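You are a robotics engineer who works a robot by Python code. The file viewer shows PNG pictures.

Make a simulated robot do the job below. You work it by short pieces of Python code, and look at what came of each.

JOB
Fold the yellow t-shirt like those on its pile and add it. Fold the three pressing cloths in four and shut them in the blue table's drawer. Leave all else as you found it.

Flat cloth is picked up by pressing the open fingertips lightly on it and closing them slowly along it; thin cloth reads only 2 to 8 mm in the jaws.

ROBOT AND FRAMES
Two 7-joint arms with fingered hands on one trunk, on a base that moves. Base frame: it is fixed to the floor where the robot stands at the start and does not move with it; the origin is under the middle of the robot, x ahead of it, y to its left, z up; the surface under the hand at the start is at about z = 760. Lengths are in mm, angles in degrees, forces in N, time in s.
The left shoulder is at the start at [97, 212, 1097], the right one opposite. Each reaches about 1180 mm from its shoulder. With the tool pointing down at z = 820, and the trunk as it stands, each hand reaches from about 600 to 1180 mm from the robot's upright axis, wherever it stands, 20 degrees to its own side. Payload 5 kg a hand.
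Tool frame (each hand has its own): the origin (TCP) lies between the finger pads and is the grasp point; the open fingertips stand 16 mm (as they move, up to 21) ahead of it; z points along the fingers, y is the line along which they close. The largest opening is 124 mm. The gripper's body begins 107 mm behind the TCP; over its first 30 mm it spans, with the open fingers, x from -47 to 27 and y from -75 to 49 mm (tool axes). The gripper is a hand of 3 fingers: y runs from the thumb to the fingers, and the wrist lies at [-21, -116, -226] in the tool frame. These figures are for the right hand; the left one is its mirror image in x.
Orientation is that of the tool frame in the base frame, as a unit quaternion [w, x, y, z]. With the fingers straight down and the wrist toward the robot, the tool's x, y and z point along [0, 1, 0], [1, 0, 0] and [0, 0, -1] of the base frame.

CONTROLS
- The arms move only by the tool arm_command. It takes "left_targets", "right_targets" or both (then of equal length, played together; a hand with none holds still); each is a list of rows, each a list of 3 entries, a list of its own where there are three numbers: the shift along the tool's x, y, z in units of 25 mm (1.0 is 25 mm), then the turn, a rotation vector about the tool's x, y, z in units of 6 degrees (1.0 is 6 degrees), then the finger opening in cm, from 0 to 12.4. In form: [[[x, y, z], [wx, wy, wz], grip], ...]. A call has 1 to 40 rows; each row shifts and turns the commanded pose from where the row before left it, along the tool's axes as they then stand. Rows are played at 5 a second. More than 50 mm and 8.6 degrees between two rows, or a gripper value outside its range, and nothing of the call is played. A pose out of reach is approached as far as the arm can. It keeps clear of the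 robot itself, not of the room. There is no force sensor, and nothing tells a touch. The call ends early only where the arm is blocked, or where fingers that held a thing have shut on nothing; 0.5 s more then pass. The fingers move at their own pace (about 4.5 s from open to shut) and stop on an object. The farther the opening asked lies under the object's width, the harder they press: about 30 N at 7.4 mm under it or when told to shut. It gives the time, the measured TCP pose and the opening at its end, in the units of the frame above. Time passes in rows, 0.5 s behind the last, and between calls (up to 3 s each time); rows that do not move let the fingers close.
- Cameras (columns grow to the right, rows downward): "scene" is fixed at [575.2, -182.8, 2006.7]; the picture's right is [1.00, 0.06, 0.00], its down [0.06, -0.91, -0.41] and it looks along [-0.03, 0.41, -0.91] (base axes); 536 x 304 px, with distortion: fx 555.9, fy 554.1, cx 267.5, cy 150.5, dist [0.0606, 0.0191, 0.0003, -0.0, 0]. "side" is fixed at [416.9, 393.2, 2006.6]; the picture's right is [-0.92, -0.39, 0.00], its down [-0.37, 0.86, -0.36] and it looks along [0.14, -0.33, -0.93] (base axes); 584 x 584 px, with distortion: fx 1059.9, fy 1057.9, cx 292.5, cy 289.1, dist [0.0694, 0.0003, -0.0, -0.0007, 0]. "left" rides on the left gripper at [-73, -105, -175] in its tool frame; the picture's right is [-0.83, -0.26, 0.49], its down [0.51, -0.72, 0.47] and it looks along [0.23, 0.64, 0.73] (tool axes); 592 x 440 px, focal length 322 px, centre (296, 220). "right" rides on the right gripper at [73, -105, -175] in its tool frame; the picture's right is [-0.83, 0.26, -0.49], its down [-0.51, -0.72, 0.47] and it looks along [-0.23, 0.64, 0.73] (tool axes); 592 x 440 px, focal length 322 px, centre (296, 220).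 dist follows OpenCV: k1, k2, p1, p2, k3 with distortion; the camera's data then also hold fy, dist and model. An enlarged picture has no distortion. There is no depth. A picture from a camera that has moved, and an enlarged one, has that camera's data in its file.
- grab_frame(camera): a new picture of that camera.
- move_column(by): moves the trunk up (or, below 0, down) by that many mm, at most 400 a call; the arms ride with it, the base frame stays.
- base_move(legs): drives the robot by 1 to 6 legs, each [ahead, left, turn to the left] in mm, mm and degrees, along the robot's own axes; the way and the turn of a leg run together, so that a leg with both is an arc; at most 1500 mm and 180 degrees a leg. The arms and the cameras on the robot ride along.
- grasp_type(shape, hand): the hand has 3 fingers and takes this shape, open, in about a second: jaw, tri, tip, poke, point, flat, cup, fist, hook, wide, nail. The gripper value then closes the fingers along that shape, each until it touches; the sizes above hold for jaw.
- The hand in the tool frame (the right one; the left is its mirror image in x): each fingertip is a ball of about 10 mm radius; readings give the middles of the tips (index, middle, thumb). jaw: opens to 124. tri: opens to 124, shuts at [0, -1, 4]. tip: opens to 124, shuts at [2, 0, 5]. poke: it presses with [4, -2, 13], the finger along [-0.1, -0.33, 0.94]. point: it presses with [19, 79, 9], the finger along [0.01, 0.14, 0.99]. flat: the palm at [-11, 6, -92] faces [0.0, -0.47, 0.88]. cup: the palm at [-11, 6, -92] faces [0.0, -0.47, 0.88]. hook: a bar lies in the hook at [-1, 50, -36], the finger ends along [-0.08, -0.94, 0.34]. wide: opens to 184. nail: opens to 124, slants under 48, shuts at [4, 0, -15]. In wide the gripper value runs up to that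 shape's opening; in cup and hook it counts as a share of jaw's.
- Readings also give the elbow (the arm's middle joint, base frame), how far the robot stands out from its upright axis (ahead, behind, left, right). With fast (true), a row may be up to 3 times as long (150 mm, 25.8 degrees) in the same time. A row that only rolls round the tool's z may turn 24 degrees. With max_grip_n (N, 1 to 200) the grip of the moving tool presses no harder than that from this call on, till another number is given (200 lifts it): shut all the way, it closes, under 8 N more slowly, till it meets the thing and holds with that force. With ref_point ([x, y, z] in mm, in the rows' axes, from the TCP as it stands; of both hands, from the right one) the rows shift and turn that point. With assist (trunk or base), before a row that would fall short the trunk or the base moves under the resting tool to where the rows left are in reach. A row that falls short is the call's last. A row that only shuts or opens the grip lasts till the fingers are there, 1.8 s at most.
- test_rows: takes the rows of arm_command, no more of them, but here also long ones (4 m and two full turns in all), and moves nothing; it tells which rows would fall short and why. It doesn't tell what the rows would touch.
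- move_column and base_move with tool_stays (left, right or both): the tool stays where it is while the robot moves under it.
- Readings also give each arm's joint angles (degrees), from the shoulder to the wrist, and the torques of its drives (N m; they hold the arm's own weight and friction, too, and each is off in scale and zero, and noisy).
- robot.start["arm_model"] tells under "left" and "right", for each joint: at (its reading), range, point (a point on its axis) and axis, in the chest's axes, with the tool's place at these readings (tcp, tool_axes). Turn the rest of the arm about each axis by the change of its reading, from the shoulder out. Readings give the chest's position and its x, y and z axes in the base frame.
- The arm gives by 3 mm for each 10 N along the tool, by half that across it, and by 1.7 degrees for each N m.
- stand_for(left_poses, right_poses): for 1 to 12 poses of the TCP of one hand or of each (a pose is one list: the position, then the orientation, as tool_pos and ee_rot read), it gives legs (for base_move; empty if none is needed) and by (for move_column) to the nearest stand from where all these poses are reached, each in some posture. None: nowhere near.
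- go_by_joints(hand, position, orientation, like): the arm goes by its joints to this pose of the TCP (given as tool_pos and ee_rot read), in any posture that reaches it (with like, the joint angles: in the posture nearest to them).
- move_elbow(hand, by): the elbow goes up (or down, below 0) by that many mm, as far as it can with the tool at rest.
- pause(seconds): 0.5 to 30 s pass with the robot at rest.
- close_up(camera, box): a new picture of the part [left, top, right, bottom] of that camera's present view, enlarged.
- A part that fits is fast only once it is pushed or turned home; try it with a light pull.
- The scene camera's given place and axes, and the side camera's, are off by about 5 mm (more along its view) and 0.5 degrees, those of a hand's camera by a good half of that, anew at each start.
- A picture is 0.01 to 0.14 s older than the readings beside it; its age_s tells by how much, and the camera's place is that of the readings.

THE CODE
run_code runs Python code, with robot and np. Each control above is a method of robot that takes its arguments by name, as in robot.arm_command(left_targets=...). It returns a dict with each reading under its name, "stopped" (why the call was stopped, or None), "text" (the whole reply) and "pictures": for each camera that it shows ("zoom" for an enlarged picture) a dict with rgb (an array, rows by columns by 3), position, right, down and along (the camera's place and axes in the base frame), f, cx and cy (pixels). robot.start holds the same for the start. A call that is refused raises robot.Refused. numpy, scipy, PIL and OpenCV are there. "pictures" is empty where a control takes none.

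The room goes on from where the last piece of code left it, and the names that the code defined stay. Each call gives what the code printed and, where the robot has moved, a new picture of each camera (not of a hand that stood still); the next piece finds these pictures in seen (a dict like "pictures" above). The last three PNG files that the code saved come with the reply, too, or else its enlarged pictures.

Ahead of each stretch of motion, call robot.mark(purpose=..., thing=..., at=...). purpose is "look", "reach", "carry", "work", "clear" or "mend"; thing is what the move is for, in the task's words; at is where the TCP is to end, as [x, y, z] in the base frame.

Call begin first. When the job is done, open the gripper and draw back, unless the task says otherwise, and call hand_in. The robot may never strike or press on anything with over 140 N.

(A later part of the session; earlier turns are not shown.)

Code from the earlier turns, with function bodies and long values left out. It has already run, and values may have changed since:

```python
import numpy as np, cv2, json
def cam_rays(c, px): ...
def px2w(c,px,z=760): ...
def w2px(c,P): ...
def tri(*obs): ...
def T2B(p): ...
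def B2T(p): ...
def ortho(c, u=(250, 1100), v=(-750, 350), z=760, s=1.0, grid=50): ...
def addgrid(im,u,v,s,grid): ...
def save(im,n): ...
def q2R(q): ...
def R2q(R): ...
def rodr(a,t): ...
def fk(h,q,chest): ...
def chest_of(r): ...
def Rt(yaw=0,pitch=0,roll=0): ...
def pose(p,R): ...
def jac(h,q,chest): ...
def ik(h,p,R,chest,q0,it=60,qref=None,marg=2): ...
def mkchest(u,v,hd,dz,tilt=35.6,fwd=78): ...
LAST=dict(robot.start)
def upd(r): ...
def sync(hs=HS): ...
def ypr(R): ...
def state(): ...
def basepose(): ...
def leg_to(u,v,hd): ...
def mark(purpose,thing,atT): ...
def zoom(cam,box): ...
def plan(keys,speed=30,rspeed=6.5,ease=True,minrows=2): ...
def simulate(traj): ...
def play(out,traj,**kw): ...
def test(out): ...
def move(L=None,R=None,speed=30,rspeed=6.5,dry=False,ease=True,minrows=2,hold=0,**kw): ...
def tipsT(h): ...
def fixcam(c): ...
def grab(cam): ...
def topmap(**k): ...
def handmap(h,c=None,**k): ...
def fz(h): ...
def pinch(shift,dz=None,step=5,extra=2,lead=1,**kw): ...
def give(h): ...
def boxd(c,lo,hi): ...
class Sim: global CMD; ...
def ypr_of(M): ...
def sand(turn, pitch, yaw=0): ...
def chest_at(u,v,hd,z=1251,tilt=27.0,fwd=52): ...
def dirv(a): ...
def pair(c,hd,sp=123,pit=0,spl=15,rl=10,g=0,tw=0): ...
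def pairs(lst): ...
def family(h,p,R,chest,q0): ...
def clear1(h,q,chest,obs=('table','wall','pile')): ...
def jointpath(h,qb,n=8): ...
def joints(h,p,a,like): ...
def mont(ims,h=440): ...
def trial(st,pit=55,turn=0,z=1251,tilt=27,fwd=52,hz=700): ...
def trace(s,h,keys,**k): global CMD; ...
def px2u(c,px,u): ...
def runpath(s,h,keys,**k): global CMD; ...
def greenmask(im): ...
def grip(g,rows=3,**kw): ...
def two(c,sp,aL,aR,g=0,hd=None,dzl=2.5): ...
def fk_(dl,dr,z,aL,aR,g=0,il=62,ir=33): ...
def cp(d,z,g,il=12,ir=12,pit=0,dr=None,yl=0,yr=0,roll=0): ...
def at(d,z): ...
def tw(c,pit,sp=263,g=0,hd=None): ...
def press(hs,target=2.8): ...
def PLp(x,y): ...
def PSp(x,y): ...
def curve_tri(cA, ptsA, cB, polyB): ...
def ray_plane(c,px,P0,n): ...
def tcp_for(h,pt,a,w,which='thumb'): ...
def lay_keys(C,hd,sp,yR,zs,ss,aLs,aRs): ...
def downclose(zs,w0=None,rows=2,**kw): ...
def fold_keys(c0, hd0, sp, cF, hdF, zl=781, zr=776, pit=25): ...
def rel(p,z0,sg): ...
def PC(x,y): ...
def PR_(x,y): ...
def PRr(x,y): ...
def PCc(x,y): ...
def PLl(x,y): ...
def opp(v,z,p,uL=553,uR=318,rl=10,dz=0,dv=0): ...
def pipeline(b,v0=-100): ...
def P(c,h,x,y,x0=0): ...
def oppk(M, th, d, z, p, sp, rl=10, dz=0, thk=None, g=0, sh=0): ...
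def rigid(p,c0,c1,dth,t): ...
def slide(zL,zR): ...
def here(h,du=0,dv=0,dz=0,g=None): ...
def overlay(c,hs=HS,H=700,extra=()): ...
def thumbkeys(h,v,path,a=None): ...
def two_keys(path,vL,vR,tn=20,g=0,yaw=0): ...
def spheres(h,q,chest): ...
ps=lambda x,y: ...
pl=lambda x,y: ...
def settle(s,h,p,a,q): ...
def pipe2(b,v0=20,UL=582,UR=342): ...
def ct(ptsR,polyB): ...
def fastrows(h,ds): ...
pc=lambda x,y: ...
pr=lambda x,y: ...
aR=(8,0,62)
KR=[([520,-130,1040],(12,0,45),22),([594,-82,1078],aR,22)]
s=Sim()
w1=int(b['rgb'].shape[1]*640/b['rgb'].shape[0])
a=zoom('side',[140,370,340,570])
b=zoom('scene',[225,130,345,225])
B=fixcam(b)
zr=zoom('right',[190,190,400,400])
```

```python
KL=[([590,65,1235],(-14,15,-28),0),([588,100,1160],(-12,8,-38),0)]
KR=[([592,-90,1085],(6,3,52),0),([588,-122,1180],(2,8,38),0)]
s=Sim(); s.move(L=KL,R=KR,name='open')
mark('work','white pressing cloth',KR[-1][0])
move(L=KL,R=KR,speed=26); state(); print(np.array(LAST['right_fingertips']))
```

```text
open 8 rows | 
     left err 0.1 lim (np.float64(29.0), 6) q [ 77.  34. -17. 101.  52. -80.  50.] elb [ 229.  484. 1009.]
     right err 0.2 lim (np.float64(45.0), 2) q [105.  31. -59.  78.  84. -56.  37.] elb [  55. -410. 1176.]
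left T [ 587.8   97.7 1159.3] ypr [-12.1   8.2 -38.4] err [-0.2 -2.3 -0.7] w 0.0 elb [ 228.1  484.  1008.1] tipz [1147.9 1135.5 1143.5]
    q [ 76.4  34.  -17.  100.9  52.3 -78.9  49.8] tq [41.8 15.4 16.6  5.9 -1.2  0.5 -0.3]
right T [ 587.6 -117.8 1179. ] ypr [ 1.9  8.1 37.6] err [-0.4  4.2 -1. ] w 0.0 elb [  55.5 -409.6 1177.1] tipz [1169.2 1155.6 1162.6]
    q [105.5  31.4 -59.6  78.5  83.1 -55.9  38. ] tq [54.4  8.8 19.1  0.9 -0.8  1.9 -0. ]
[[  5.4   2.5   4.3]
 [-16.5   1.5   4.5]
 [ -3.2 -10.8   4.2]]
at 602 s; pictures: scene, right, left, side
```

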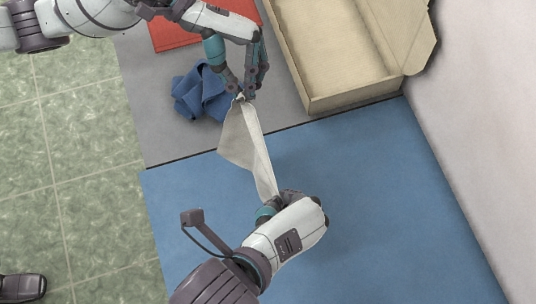

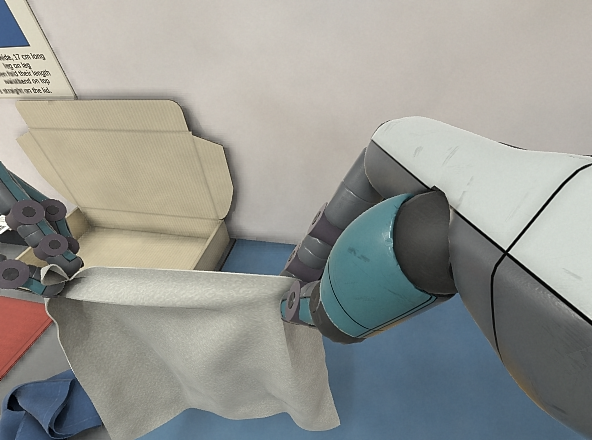

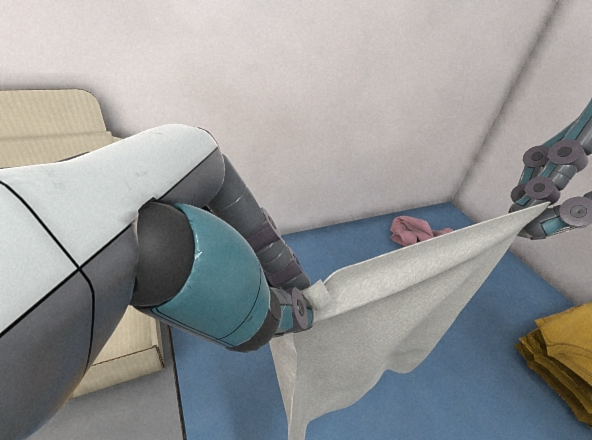

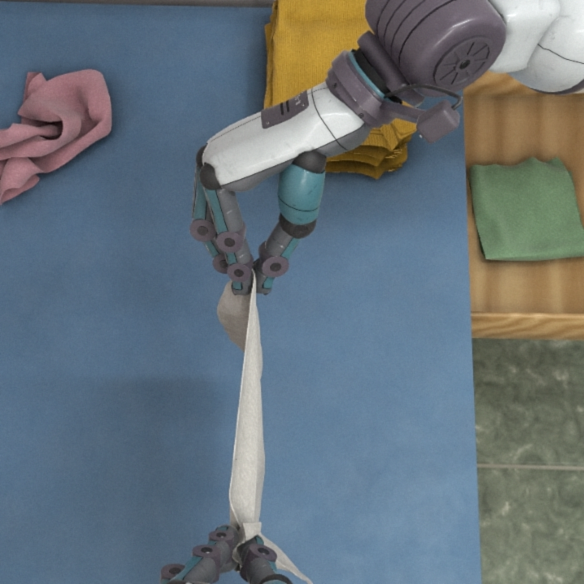

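```python
a=zoom('side',[195,230,315,350]); zl=zoom('left',[480,150,592,260]); zr=zoom('right',[240,235,360,345]); save(mont([a['rgb'],zl['rgb'],zr['rgb']],480),'a.png')
def samek(M,th,d,z,p,sp,tn=10,dz=0,g=0,thk=None):
    # hands' line has direction th (0: along +u, left hand far); the hands face -normal
    t=np.radians(th); n=np.array([-np.sin(t),np.cos(t)]); c=np.array(M)+d*n
    k=th if thk is None else thk; e=np.array([np.cos(np.radians(k)),np.sin(np.radians(k))])
    return (list(c+e*sp/2)+[z+dz],(-90+k,p,-tn),g),(list(c-e*sp/2)+[z-dz],(-90+k,p,tn),g)
for th in (0,20,45):
    print('=== th',th); s=Sim(); M=(462+th*0.8,-20+th*0.6)
    l,r=samek(M,th,85,1105,0,236)
    s.move(L=[([600,90,1130],(-45,0,-20),0),l],R=[([430,-60,1130],(-45,0,20),0),r],name='spread')
    KL,KR=pairs([samek(M,th,v,z,p,238) for v,z,p in [(70,1055,0),(34,1022,2),(-30,985,4),(-96,950,6),(-148,920,8),(-186,898,8)]]); s.move(L=KL,R=KR,name='drag')
    KL,KR=pairs([samek(M,th,d,z,p,242,dz=2) for d,z,p in [(-170,886,8),(-136,878,9),(-98,862,12),(-58,832,17),(-33,803,22),(-17,788,25)]]); s.move(L=KL,R=KR,name='over')
```

```text
=== th 0
spread 17 rows | L-R:60(fore/cam,16)
     left err 0.1 lim (np.float64(13.0), 6) q [  97.   24.  -32.   64.   82. -102.  -39.] elb [ 300.  380. 1120.]
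     right err 0.2 lim (np.float64(3.0), 6) q [ 137.    7. -101.  104.   90. -112.  167.] elb [ 141. -231. 1405.]
drag 14 rows | L-R:57(fore/cam,2)
     left err 0.1 lim (np.float64(14.0), 6) q [ 94.   0. -37.  34.  76. -76. -53.] elb [ 268.  183. 1086.]
     right err 0.2 lim (np.float64(3.0), 7) q [ 129.   27. -123.  110.   65.  -99.  162.] elb [  77. -385. 1316.]
over 9 rows | l-table:29(mcp,8), l-bluecloth:51(fore,8), r-table:21(mcp,8), L-R:15(fore/wrist,8)
     left err 0.2 lim (np.float64(24.0), 2) q [ 75.  15. -25.  50.  88. -74. -67.] elb [222. 332. 954.]
     right err 28.1 lim (np.float64(2.0), 6) q [ 113.   -0. -125.   91.   67. -113.  170.] elb [ 183. -181. 1194.]
=== th 20
spread 14 rows | 
     left err 0.2 lim (np.float64(19.0), 6) q [ 89.  33. -29.  81.  78. -96. -18.] elb [ 273.  455. 1081.]
     right err 0.2 lim (np.float64(3.0), 6) q [ 130.   17.  -93.  114.   75. -112.  148.] elb [ 124. -306. 1350.]
drag 14 rows | 
     left err 0.2 lim (np.float64(20.0), 6) q [ 92.   7. -35.  40.  69. -67. -38.] elb [ 275.  237. 1067.]
     right err 0.2 lim (np.float64(3.0), 6) q [ 121.   33. -113.  104.   47.  -91.  135.] elb [  54. -417. 1257.]
over 9 rows | l-table:29(mcp,8), l-bluecloth:33(fore,8), r-table:25(mcp,8)
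     left err 0.2 lim (np.float64(31.0), 2) q [ 64.  22. -22.  68.  82. -59. -48.] elb [173. 408. 908.]
     right err 0.2 lim (np.float64(3.0), 6) q [ 110.    9. -122.  100.   42. -112.  159.] elb [ 156. -256. 1169.]
=== th 45
spread 14 rows | 
     left err 0.2 lim (np.float64(23.0), 6) q [ 82.  41. -26.  99.  69. -92.  11.] elb [ 235.  526. 1055.]
     right err 0.2 lim (np.float64(5.0), 6) q [ 114.   28.  -76.  119.   55. -110.  112.] elb [  84. -385. 1229.]
drag 14 rows | 
     left err 0.2 lim (np.float64(25.0), 6) q [ 86.  16. -34.  53.  56. -60. -11.] elb [ 270.  319. 1032.]
     right err 0.2 lim (np.float64(6.0), 6) q [103.  32. -88.  90.  33. -77.  98.] elb [  48. -409. 1146.]
over 9 rows | l-table:29(mcp,8), r-table:25(mcp,8)
     left err 0.3 lim (np.float64(40.0), 2) q [ 54.  32. -25.  86.  59. -40. -11.] elb [119. 497. 891.]
     right err 0.2 lim (np.float64(17.0), 6) q [  93.   26. -101.  104.    4.  -98.  122.] elb [  54. -362. 1057.]
at 607 s; pictures: a.png
```

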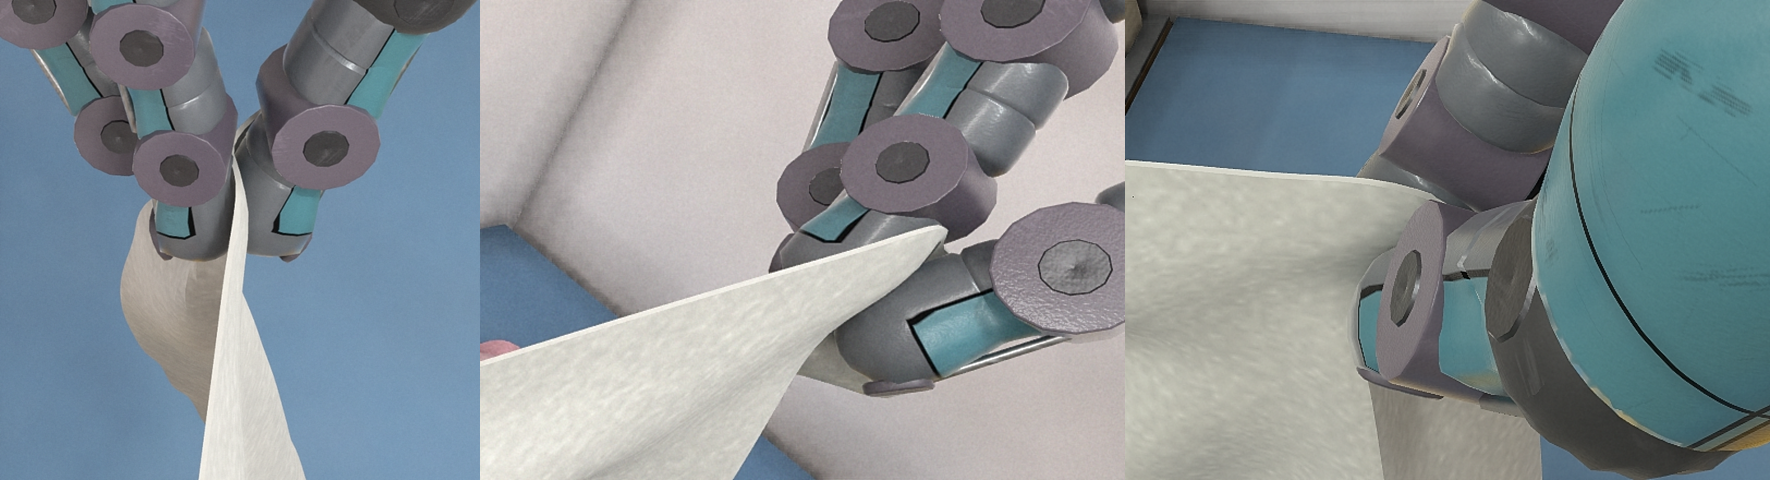

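```python
state()
KL=[([588,75,1120],(-12,5,-46),0),([590,25,1085],(-10,0,-55),0)]
KR=[([588,-105,1215],(0,12,32),0),([590,-85,1262],(-4,18,26),0)]
s=Sim(); s.move(L=KL,R=KR,name='hang')
K2=[([590,27,1084],(-10,0,-55),34),([588,65,1062],(-10,0,-60),34),([585,105,1052],(-10,0,-64),30)]
s.move(L=K2,name='off')
mark('work','white pressing cloth',KR[-1][0])
move(L=KL,R=KR,speed=22); move(L=K2,speed=[0.5,16,18]); state(); print(np.array(LAST['right_fingertips']))
```

```text
left T [ 587.8   97.7 1159.3] ypr [-12.1   8.2 -38.4] err [-0.2 -2.3 -0.7] w 0.0 elb [ 228.1  484.  1008.1] tipz [1147.9 1135.5 1143.5]
    q [ 76.4  34.  -17.  100.9  52.3 -78.9  49.8] tq [41.8 15.4 16.6  5.9 -1.2  0.5 -0.3]
right T [ 587.6 -117.8 1179. ] ypr [ 1.9  8.1 37.6] err [-0.4  4.2 -1. ] w 0.0 elb [  55.5 -409.6 1177.1] tipz [1169.2 1155.6 1162.6]
    q [105.5  31.4 -59.6  78.5  83.1 -55.9  38. ] tq [54.4  8.8 19.1  0.9 -0.8  1.9 -0. ]
hang 6 rows | 
     left err 0.3 lim (np.float64(37.0), 6) q [ 69.  26. -14.  94.  59. -69.  49.] elb [201. 433. 946.]
     right err 0.2 lim (np.float64(53.0), 2) q [114.  30. -65.  88.  60. -60.  59.] elb [  69. -402. 1240.]
off 5 rows | 
     left err 0.1 lim (np.float64(47.0), 6) q [ 60.  29.  -5.  94.  70. -64.  42.] elb [152. 478. 911.]
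left T [ 584.2  105.2 1052.3] ypr [ -9.8  -0.  -63.8] err [-0.8  0.2  0.3] w 30.6 elb [151.9 476.8 909. ] tipz [1047.4 1026.8 1040.4]
    q [ 59.6  29.1  -5.1  94.8  70.  -64.1  41.7] tq [38.2 13.9 11.1 10.3  0.7  1.7  0. ]
right T [ 589.5  -84.1 1262.6] ypr [-3.9 17.9 26. ] err [-0.5  0.9  0.6] w 0.0 elb [  69.8 -401.2 1238.1] tipz [1251.7 1243.4 1245.1]
    q [114.2  30.  -64.7  87.8  60.4 -60.4  58.8] tq [50.6 -0.3 18.1  0.7 -0.5  2.1  0.1]
[[  4.7   0.7   3.7]
 [-15.5   1.1   3.2]
 [ -2.  -14.1   3.2]]
at 614 s; pictures: scene, right, left, side
```

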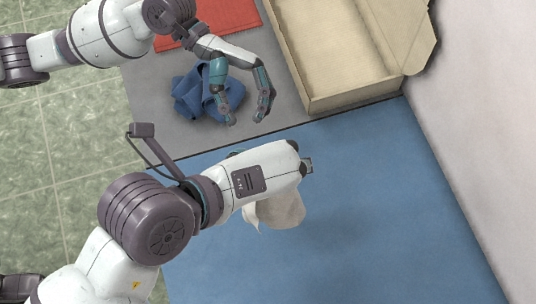

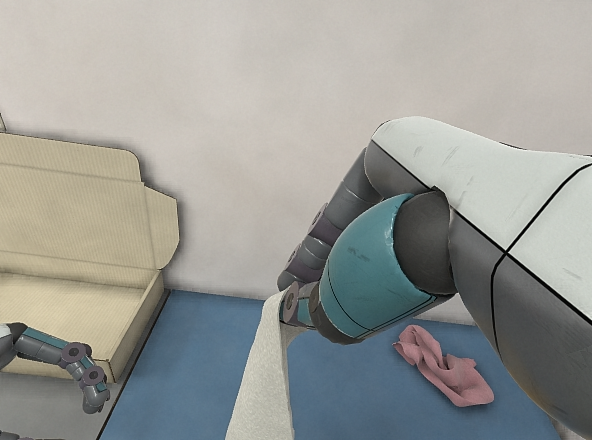

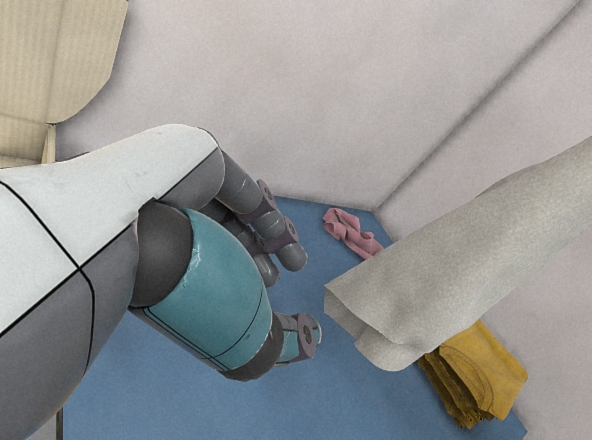

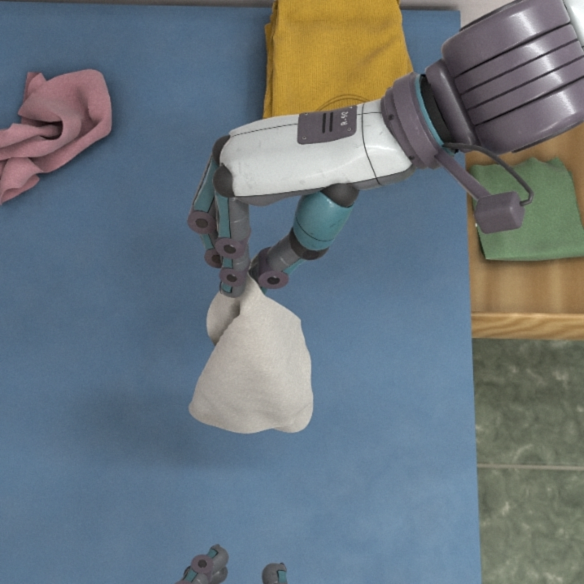

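```python
b=zoom('scene',[215,170,335,250]); B=fixcam(b); a=zoom('side',[160,260,350,450]); A=fixcam(a); zl=zoom('left',[300,150,592,390])
save(mont([b['rgb'],a['rgb']],640),'a.png'); save(mont([zl['rgb']],700),'b.png')
```

```text
at 618 s; pictures: a.png, b.png
```

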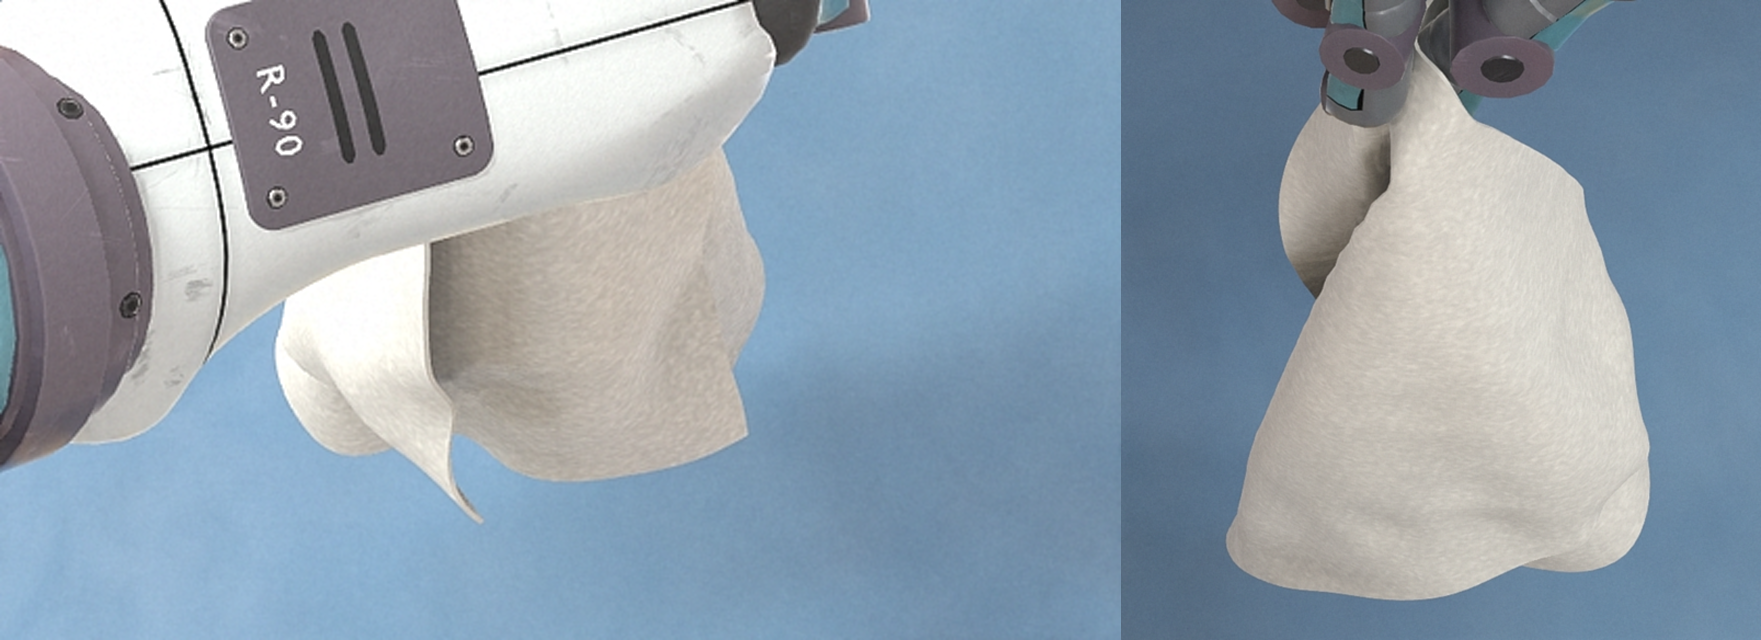

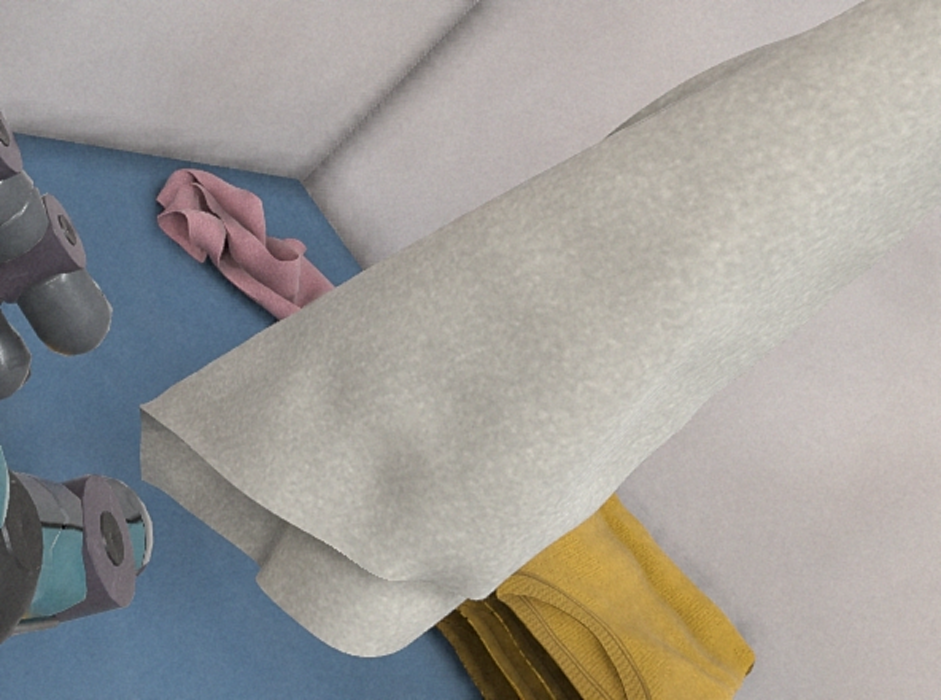

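```python
G=B2T(LAST['right_tool_pos'])
def on_sphere(c,px,G,r):
    d=B2T(cam_rays(c,px))[0]; d/=np.linalg.norm(d); o=B2T(c['position']); bq=d@(G-o); disc=bq*bq-((G-o)@(G-o)-r*r)
    return o+d*(bq+np.sqrt(max(disc,0)))
for n,p,r_ in [('W3',(482,521),270),('W3b',(400,450),275),('W5',(747,433),270),('W5 low',(660,470),272),('W5 low2',(560,480),277),('W5 up',(722,320),200),('cone far',(764,290),290)]:
    print(n,on_sphere(B,[P(b,640,*p)],G,r_).round())
w1=int(b['rgb'].shape[1]*640/b['rgb'].shape[0])
X,e=tri((A,P(a,640,1228,535,w1)),(zl,P(zl,700,142,406))); print('far-left hem',B2T(X),e,np.linalg.norm(B2T(X)-G))
X,e=tri((A,P(a,640,1600,570,w1)),(zl,P(zl,700,370,655))); print('low lobe',B2T(X),e,np.linalg.norm(B2T(X)-G))
for yaw in (80,100,120):
    s=Sim(); s.move(R=[([545,-95,1262],(yaw/2,12,15),0),([510,-100,1262],(yaw,4,6),0)],name='turn%d'%yaw)
```

```text
W3 [ 556. -110.  996.]
W3b [543. -86. 992.]
W5 [ 622. -109.  996.]
W5 low [ 600. -110.  992.]
W5 low2 [ 577. -104.  987.]
W5 up [ 615. -101. 1065.]
cone far [640. -72. 977.]
far-left hem [648.9 -51.7 930.8] [1.8, 1.8] 338.63952976576473
low lobe [527.3 -29.6 989.4] [8.5, 8.5] 285.43953179489137
turn80 15 rows | 
     right err 0.1 lim (np.float64(16.0), 6) q [120.  16. -58.  51. 110. -99. -50.] elb [ 136. -306. 1286.]
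turn100 18 rows | 
     right err 0.0 lim (np.float64(3.0), 6) q [ 125.    8.  -63.   34.  115. -112.  -73.] elb [ 161. -241. 1323.]
turn120 21 rows | 
     right err 90.7 lim (np.float64(2.0), 5) q [ 138.    1. -119.   25.  162. -113. -103.] elb [ 158. -187. 1396.]
at 618 s; pictures: none, as the robot has not moved
```

```python
KR=[([540,-90,1260],(42,12,16),0),([495,-90,1255],(84,3,5),0)]
KL=[([560,110,1045],(-6,0,-64),30),([530,100,1035],(-4,0,-64),30)]
s=Sim(); s.move(L=KL,R=KR,name='turn',rspeed=5.5)
mark('reach','white pressing cloth',[520,-60,1010])
move(L=KL,R=KR,rspeed=5.5); state(); print(np.array(LAST['right_fingertips']))
```

```text
turn 19 rows | 
     left err 0.0 lim (np.float64(37.0), 4) q [ 51.  29.  -4. 107.  60. -61.  53.] elb [100. 491. 874.]
     right err 0.1 lim (np.float64(15.0), 6) q [ 119.   16.  -58.   55.  110. -100.  -51.] elb [ 134. -311. 1278.]
left T [ 529.4  100.  1035.3] ypr [ -3.9   0.1 -64.1] err [-0.6  0.   0.3] w 30.6 elb [ 98.9 492.3 873. ] tipz [1030.5 1009.8 1023.4]
    q [ 50.8  28.9  -3.4 107.6  60.2 -61.3  52.9] tq [33.6 13.5 10.3  8.7  0.4  1.8 -0. ]
right T [ 495.1  -89.1 1255.5] ypr [84.2  3.2  4.9] err [0.1 0.9 0.5] w 0.0 elb [ 134.8 -310.7 1276.2] tipz [1242.3 1241.  1240.5]
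    q [ 118.8   16.3  -57.4   55.2  109.9 -100.2  -51.2] tq [55.3 -0.4 12.4  3.8  1.3  0.7  0.2]
[[  4.7   0.7   3.7]
 [-15.    3.2   3.4]
 [ -3.9 -12.1   4. ]]
at 623 s; pictures: scene, right, left, side
```

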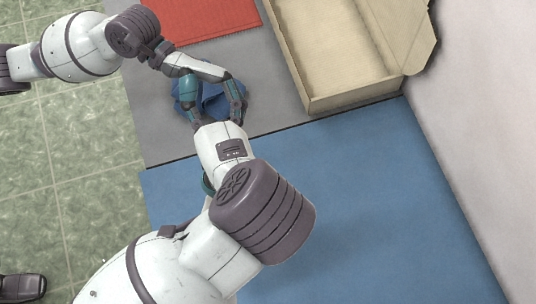

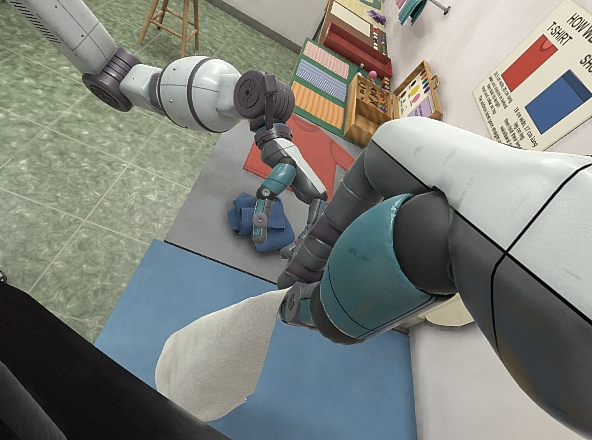

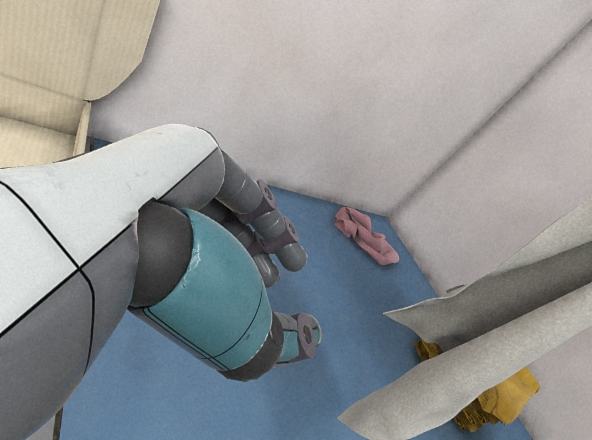

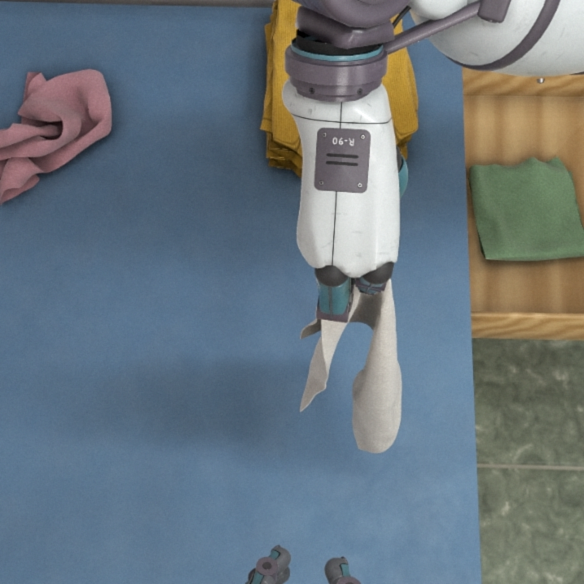

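```python
a=zoom('side',[240,260,430,450]); A=fixcam(a); zl=zoom('left',[280,150,592,400]); b=zoom('scene',[150,150,290,260]); B=fixcam(b)
save(mont([a['rgb'],zl['rgb']],700),'a.png'); save(mont([b['rgb']],560),'b.png')
```

```text
at 623 s; pictures: a.png, b.png
```

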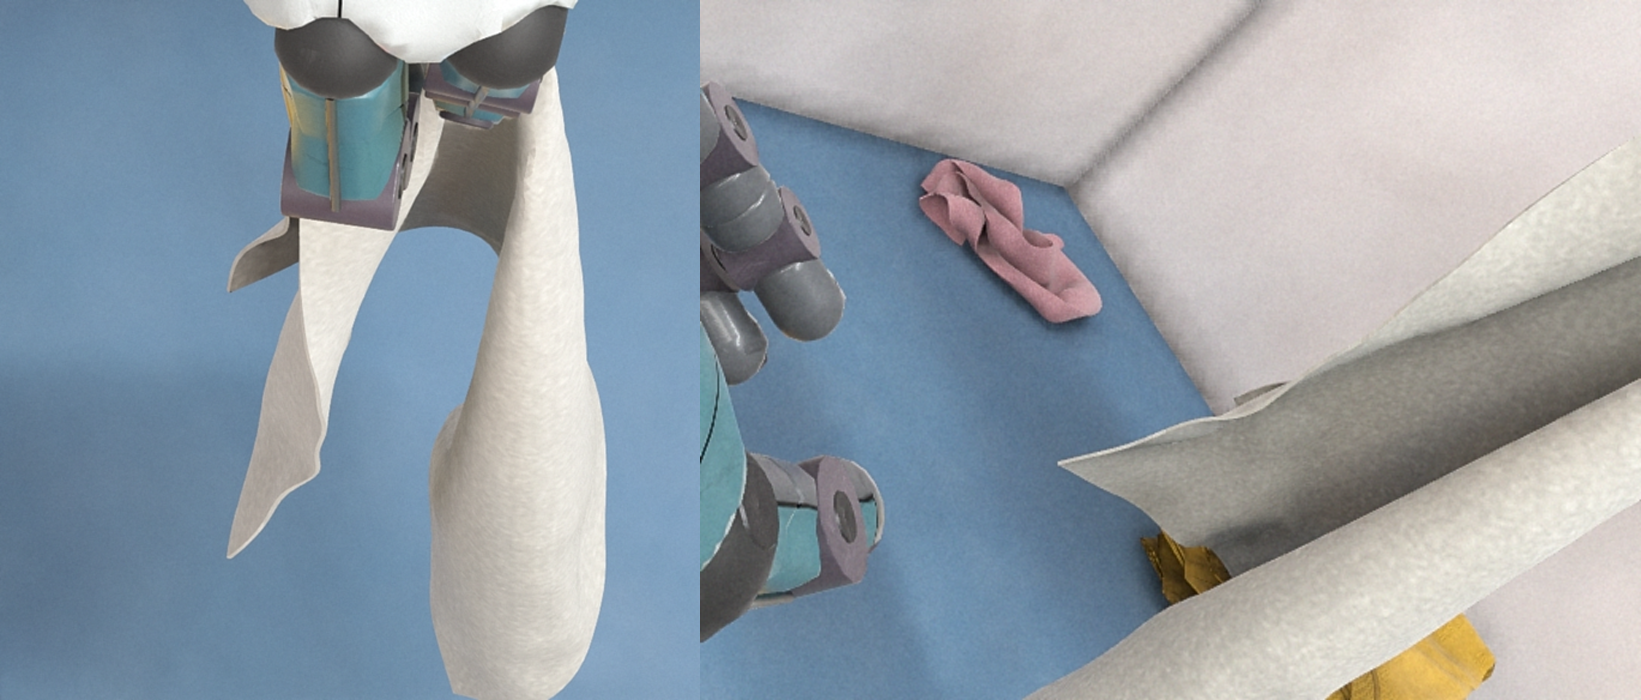

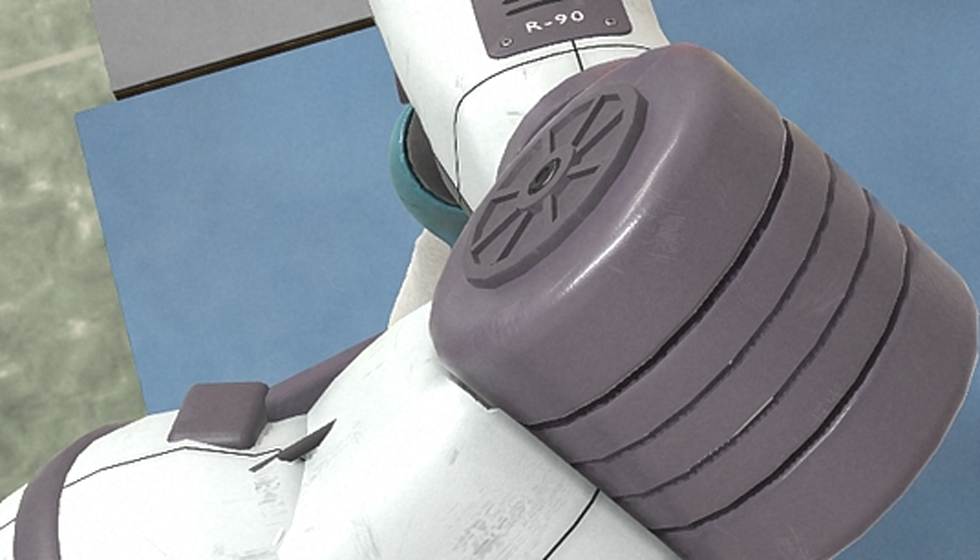

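```python
w1=700; G=B2T(LAST['right_tool_pos'])
X,e=tri((A,P(a,700,228,557)),(zl,P(zl,700,1058,462,w1))); W5=B2T(X); print('tip',W5,e,np.linalg.norm(W5-G))
def ct2(ptsL,polyA):
    for x in curve_tri(zl,[P(zl,700,*p,w1) for p in ptsL],A,[P(a,700,*p) for p in polyA]): print('   ',x,round(np.linalg.norm(x[0]-G)))
print('upper edge'); ct2([(1110,448),(1160,432),(1210,416),(1280,390),(1380,325),(1480,245),(1600,160)],[(228,557),(265,520),(290,488),(320,468),(324,420),(305,350),(300,290),(300,220)])
print('lower edge'); ct2([(1090,484),(1130,502),(1170,532),(1220,562)],[(228,557),(245,490),(262,400),(280,330),(300,290),(330,240)])
X,e=tri((A,P(a,700,228,291)),(zl,P(zl,700,1235,400,w1))); print('W3',B2T(X),e,np.linalg.norm(B2T(X)-G))
c=seen['left']; X,e=tri((A,P(a,700,455,692)),(c,[337,418])); print('hem',B2T(X),e,np.linalg.norm(B2T(X)-G))
```

```text
tip [534.3 -48.7 986.9] [2.6, 2.6] 274.48604995263867
upper edge
    (array([ 526.5,  -53.7, 1006.6]), [0.1, 0.1]) 253
    (array([ 521.6,  -55.8, 1025.6]), [0.0, 0.0]) 234
    (array([ 516.4,  -54.8, 1044.5]), [0.1, 0.1]) 215
    (array([ 516.4,  -75.3, 1060.6]), [0.0, 0.0]) 197
    (array([ 520.9,  -95. , 1093.1]), [0.0, 0.0]) 165
    (array([ 521.7,  -87.9, 1131.8]), [0.0, 0.0]) 127
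    (array([ 521.3,  -79.7, 1168.6]), [1.3, 1.3]) 91
lower edge
    (array([530. , -84.6, 972.1]), [0.1, 0.1]) 286
    (array([ 524.3, -115.9,  964.9]), [0.0, 0.0]) 293
    (array([ 512.5, -143.4,  958.2]), [0.0, 0.0]) 303
    (array([ 502. , -146.8,  967.8]), [8.3, 8.3]) 294
W3 [ 535.2 -109.4 1030.4] [3.4, 3.4] 229.58048264716976
hem [470.1 -35.3 884.3] [0.7, 0.7] 375.8628775220943
at 623 s; pictures: none, as the robot has not moved
```

```python
aL=(-4,0,-64)
KL=[([527,-25,1015],aL,30)]
s=Sim(); s.move(L=KL,name='pre'); s.move(L=[([524,-78,998],aL,30)],name='in')
mark('reach','white pressing cloth',[524,-78,998])
move(L=KL,speed=26); state(); print(tipsT('left'))
a=zoom('side',[250,330,410,490]); A=fixcam(a); zl=zoom('left',[230,200,450,400])
save(np.hstack([overlay(A,['left'],700),mont([zl['rgb']],700)]),'a.png')
```

```text
pre 6 rows | 
     left err 0.3 lim (np.float64(37.0), 4) q [ 55.  20. -12. 105.  48. -59.  58.] elb [117. 407. 859.]
in 4 rows | 
     left err 0.1 lim (np.float64(38.0), 2) q [ 56.  15. -16. 102.  42. -57.  59.] elb [117. 369. 853.]
left T [ 526.6  -24.7 1015.5] ypr [ -4.    0.3 -64. ] err [-0.4  0.3  0.5] w 30.6 elb [116.6 406.9 858.1] tipz [1010.7  990.  1003.5]
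    q [ 54.9  19.6 -12.5 104.8  47.2 -58.9  58. ] tq [36.9  8.3 10.7 10.8  0.3  2.  -0.1]
right T [ 495.   -89.4 1255.3] ypr [84.2  3.2  4.9] err [0.  0.6 0.3] w 0.0 elb [ 134.8 -310.7 1276.2] tipz [1242.1 1240.8 1240.3]
    q [ 118.8   16.4  -57.4   55.2  109.9 -100.2  -51.2] tq [54.6 -0.4 12.6  4.2  1.3  0.9  0.1]
[[ 550.9  -34.1 1020.7]
 [ 551.8  -25.1 1000. ]
 [ 500.9  -26.3 1013.5]]
at 625 s; pictures: scene, left, side, a.png
```

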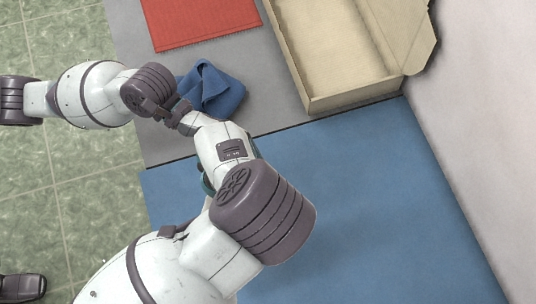

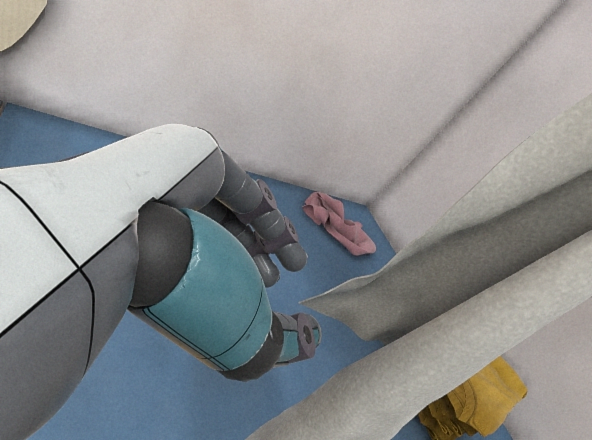

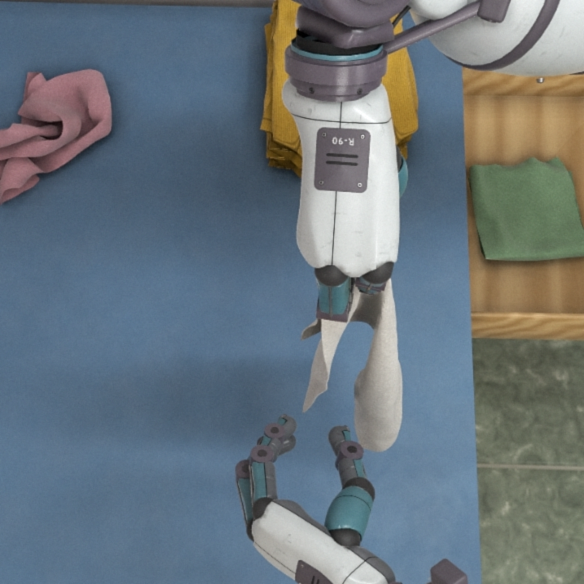

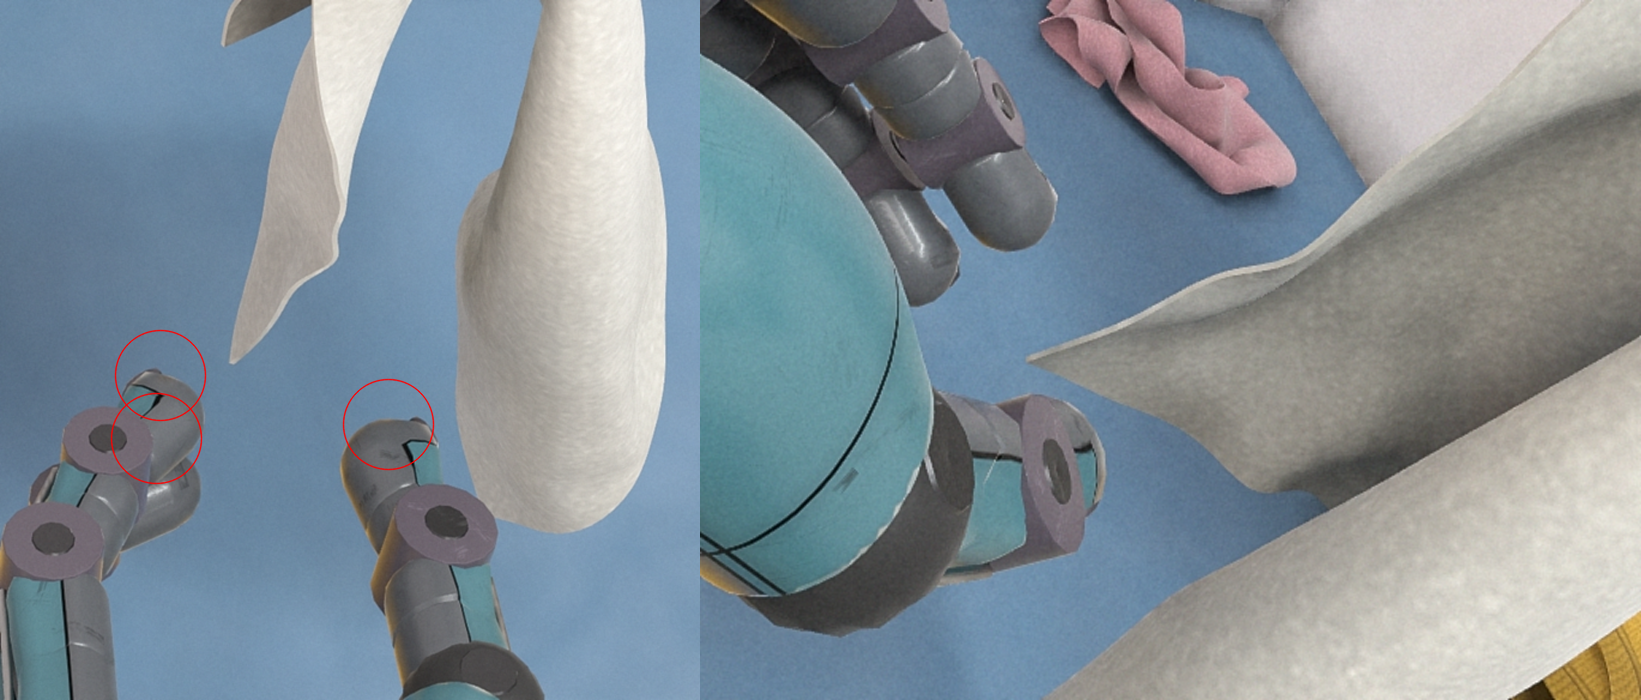

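```python
def shiftcam(c,d): c=dict(c); c['position']=c['position']+T2B(d); return c
A2=shiftcam(A,[0,-8,4])
X,e=tri((A2,P(a,700,232,362)),(zl,P(zl,700,1027,358,700))); W5=B2T(X); print('tip',W5,e)
for x in curve_tri(zl,[P(zl,700,*p,700) for p in [(1110,328),(1170,295),(1230,273)]],A2,[P(a,700,*p) for p in [(232,362),(270,320),(295,287),(337,260),(344,200)]]): print('  up',x)
for x in curve_tri(zl,[P(zl,700,*p,700) for p in [(1090,392),(1170,420),(1250,487)]],A2,[P(a,700,*p) for p in [(232,362),(250,290),(266,190),(290,80),(310,30)]]): print('  low',x)
```

```text
tip [535.4 -56.5 981.4] [0.0, 0.0]
  up (array([ 528. ,  -59.1, 1006. ]), [0.1, 0.1])
  up (array([ 524.3,  -59.7, 1024.2]), [0.1, 0.1])
  up (array([ 519.6,  -60.7, 1039.2]), [0.1, 0.1])
  low (array([531.1, -79.9, 973.1]), [0.0, 0.0])
  low (array([ 526.7, -110.4,  966. ]), [0.2, 0.2])
  low (array([ 516.2, -148.7,  948.5]), [2.5, 2.5])
at 625 s; pictures: none, as the robot has not moved
```

```python
move(L=[([529,-50,1003],aL,30),([527,-75,995],aL,30)],speed=10); state()
a=zoom('side',[250,320,410,480]); A=fixcam(a); zl=zoom('left',[230,200,450,400])
save(np.hstack([overlay(A,['left'],700),mont([zl['rgb']],700)]),'a.png')
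```

```text
left T [526.3 -75.8 995.9] ypr [ -4.    0.3 -64. ] err [-0.7 -0.8  0.9] w 30.6 elb [116.2 370.4 852.1] tipz [991.1 970.4 983.9]
    q [ 55.7  15.4 -15.6 101.8  42.6 -56.7  58.5] tq [37.6  6.   9.1 11.7  0.2  2.   0. ]
right T [ 495.   -89.5 1255.3] ypr [84.2  3.2  4.9] err [0.  0.5 0.3] w 0.0 elb [ 134.8 -310.7 1276.2] tipz [1242.1 1240.8 1240.3]
    q [ 118.8   16.4  -57.4   55.2  109.9 -100.2  -51.2] tq [54.7 -0.1 12.8  3.7  1.3  0.8  0.2]
at 627 s; pictures: scene, left, side, a.png
```

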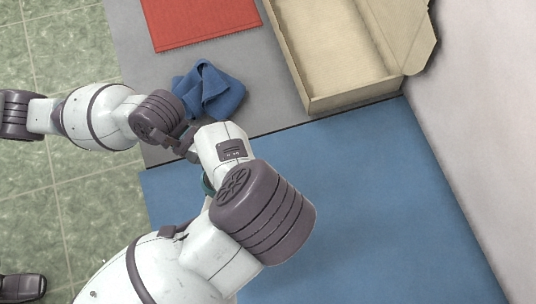

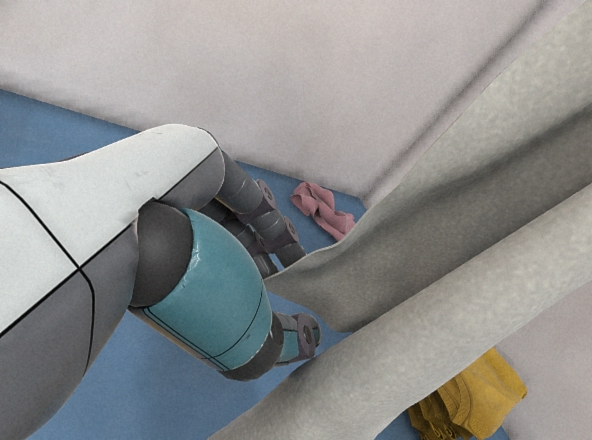

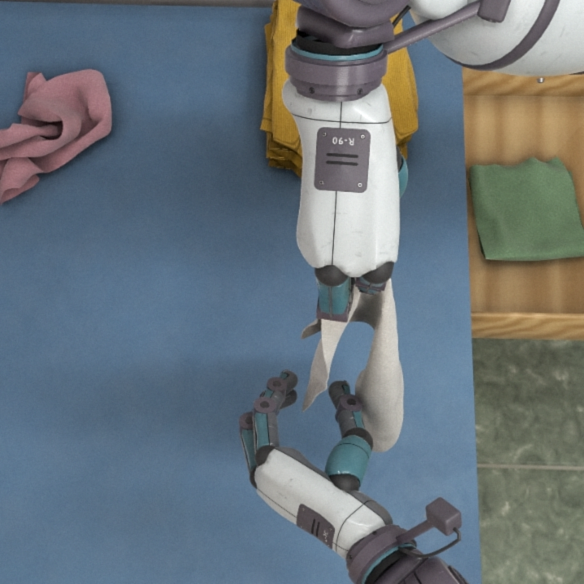

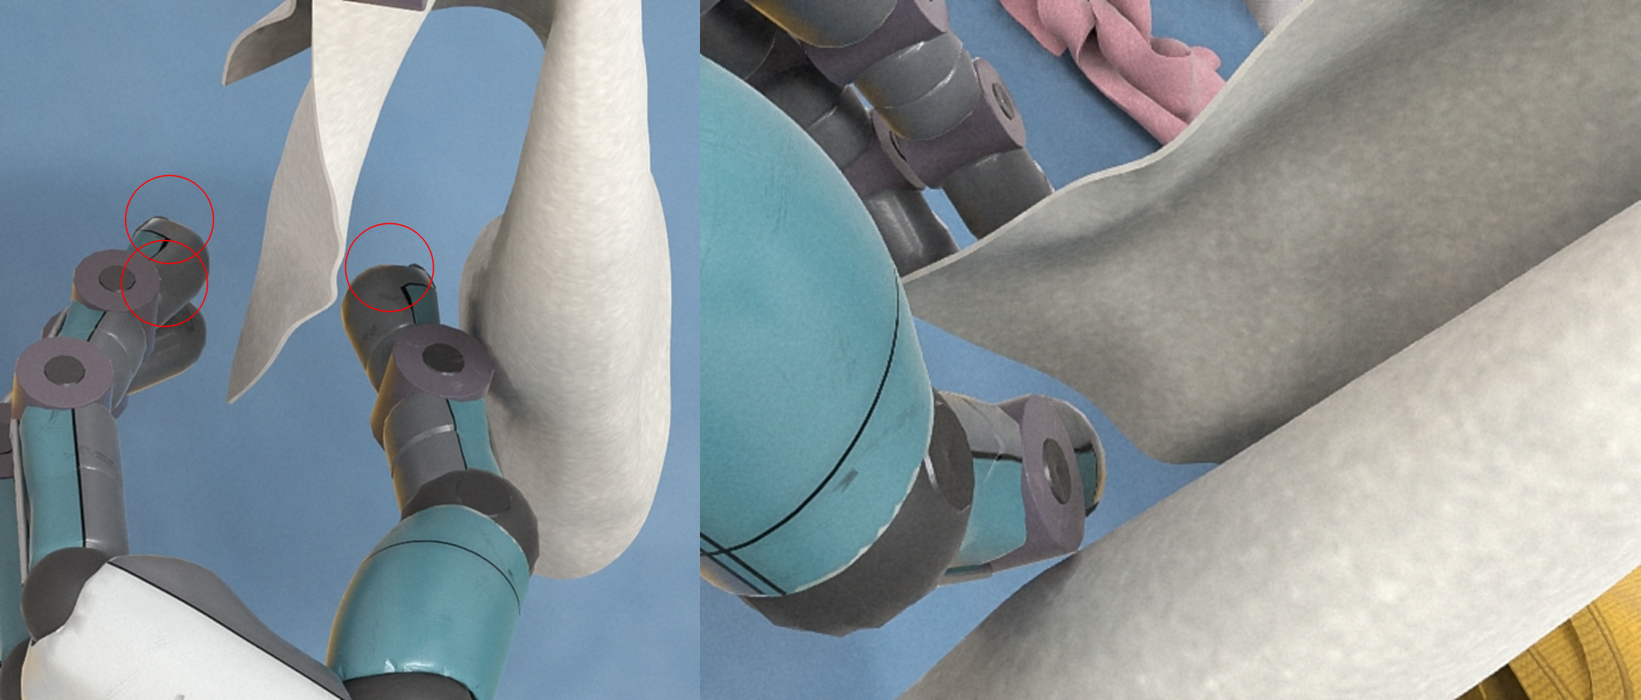

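```python
grip({'left':0},rows=4,max_grip_n=20); print(np.array(LAST['left_fingertips']))
zl=zoom('left',[230,200,450,400]); save(mont([zl['rgb']],500),'a.png')
v0=-20; UL,UR=590,342
l,r=opp(v0+85,1105,0,UL,UR)
K0L=[([560,-20,1030],(-35,0,-48),0),([590,35,1075],(-66,0,-26),0),l]; K0R=[([445,-35,1232],(86,2,0),0),([375,25,1165],(88,1,-6),0),r]
print([round(np.linalg.norm(np.array(x[0])-y[0])) for x,y in zip(K0L,K0R)])
s=Sim(); s.move(L=K0L,R=K0R,name='spread',rspeed=7)
```

```text
[[ -6.7   6.8   6.5]
 [ 15.9   1.2   4.9]
 [  1.3 -10.7   5. ]]
[233, 233, 248]
spread 17 rows | 
     left err 0.2 lim (np.float64(13.0), 6) q [  98.   24.  -33.   61.   82. -102.  -40.] elb [ 303.  374. 1127.]
     right err 0.3 lim (np.float64(15.0), 6) q [103.  26. -62. 106.  95. -78. -34.] elb [  81. -377. 1154.]
at 629 s; pictures: scene, left, side, a.png
```

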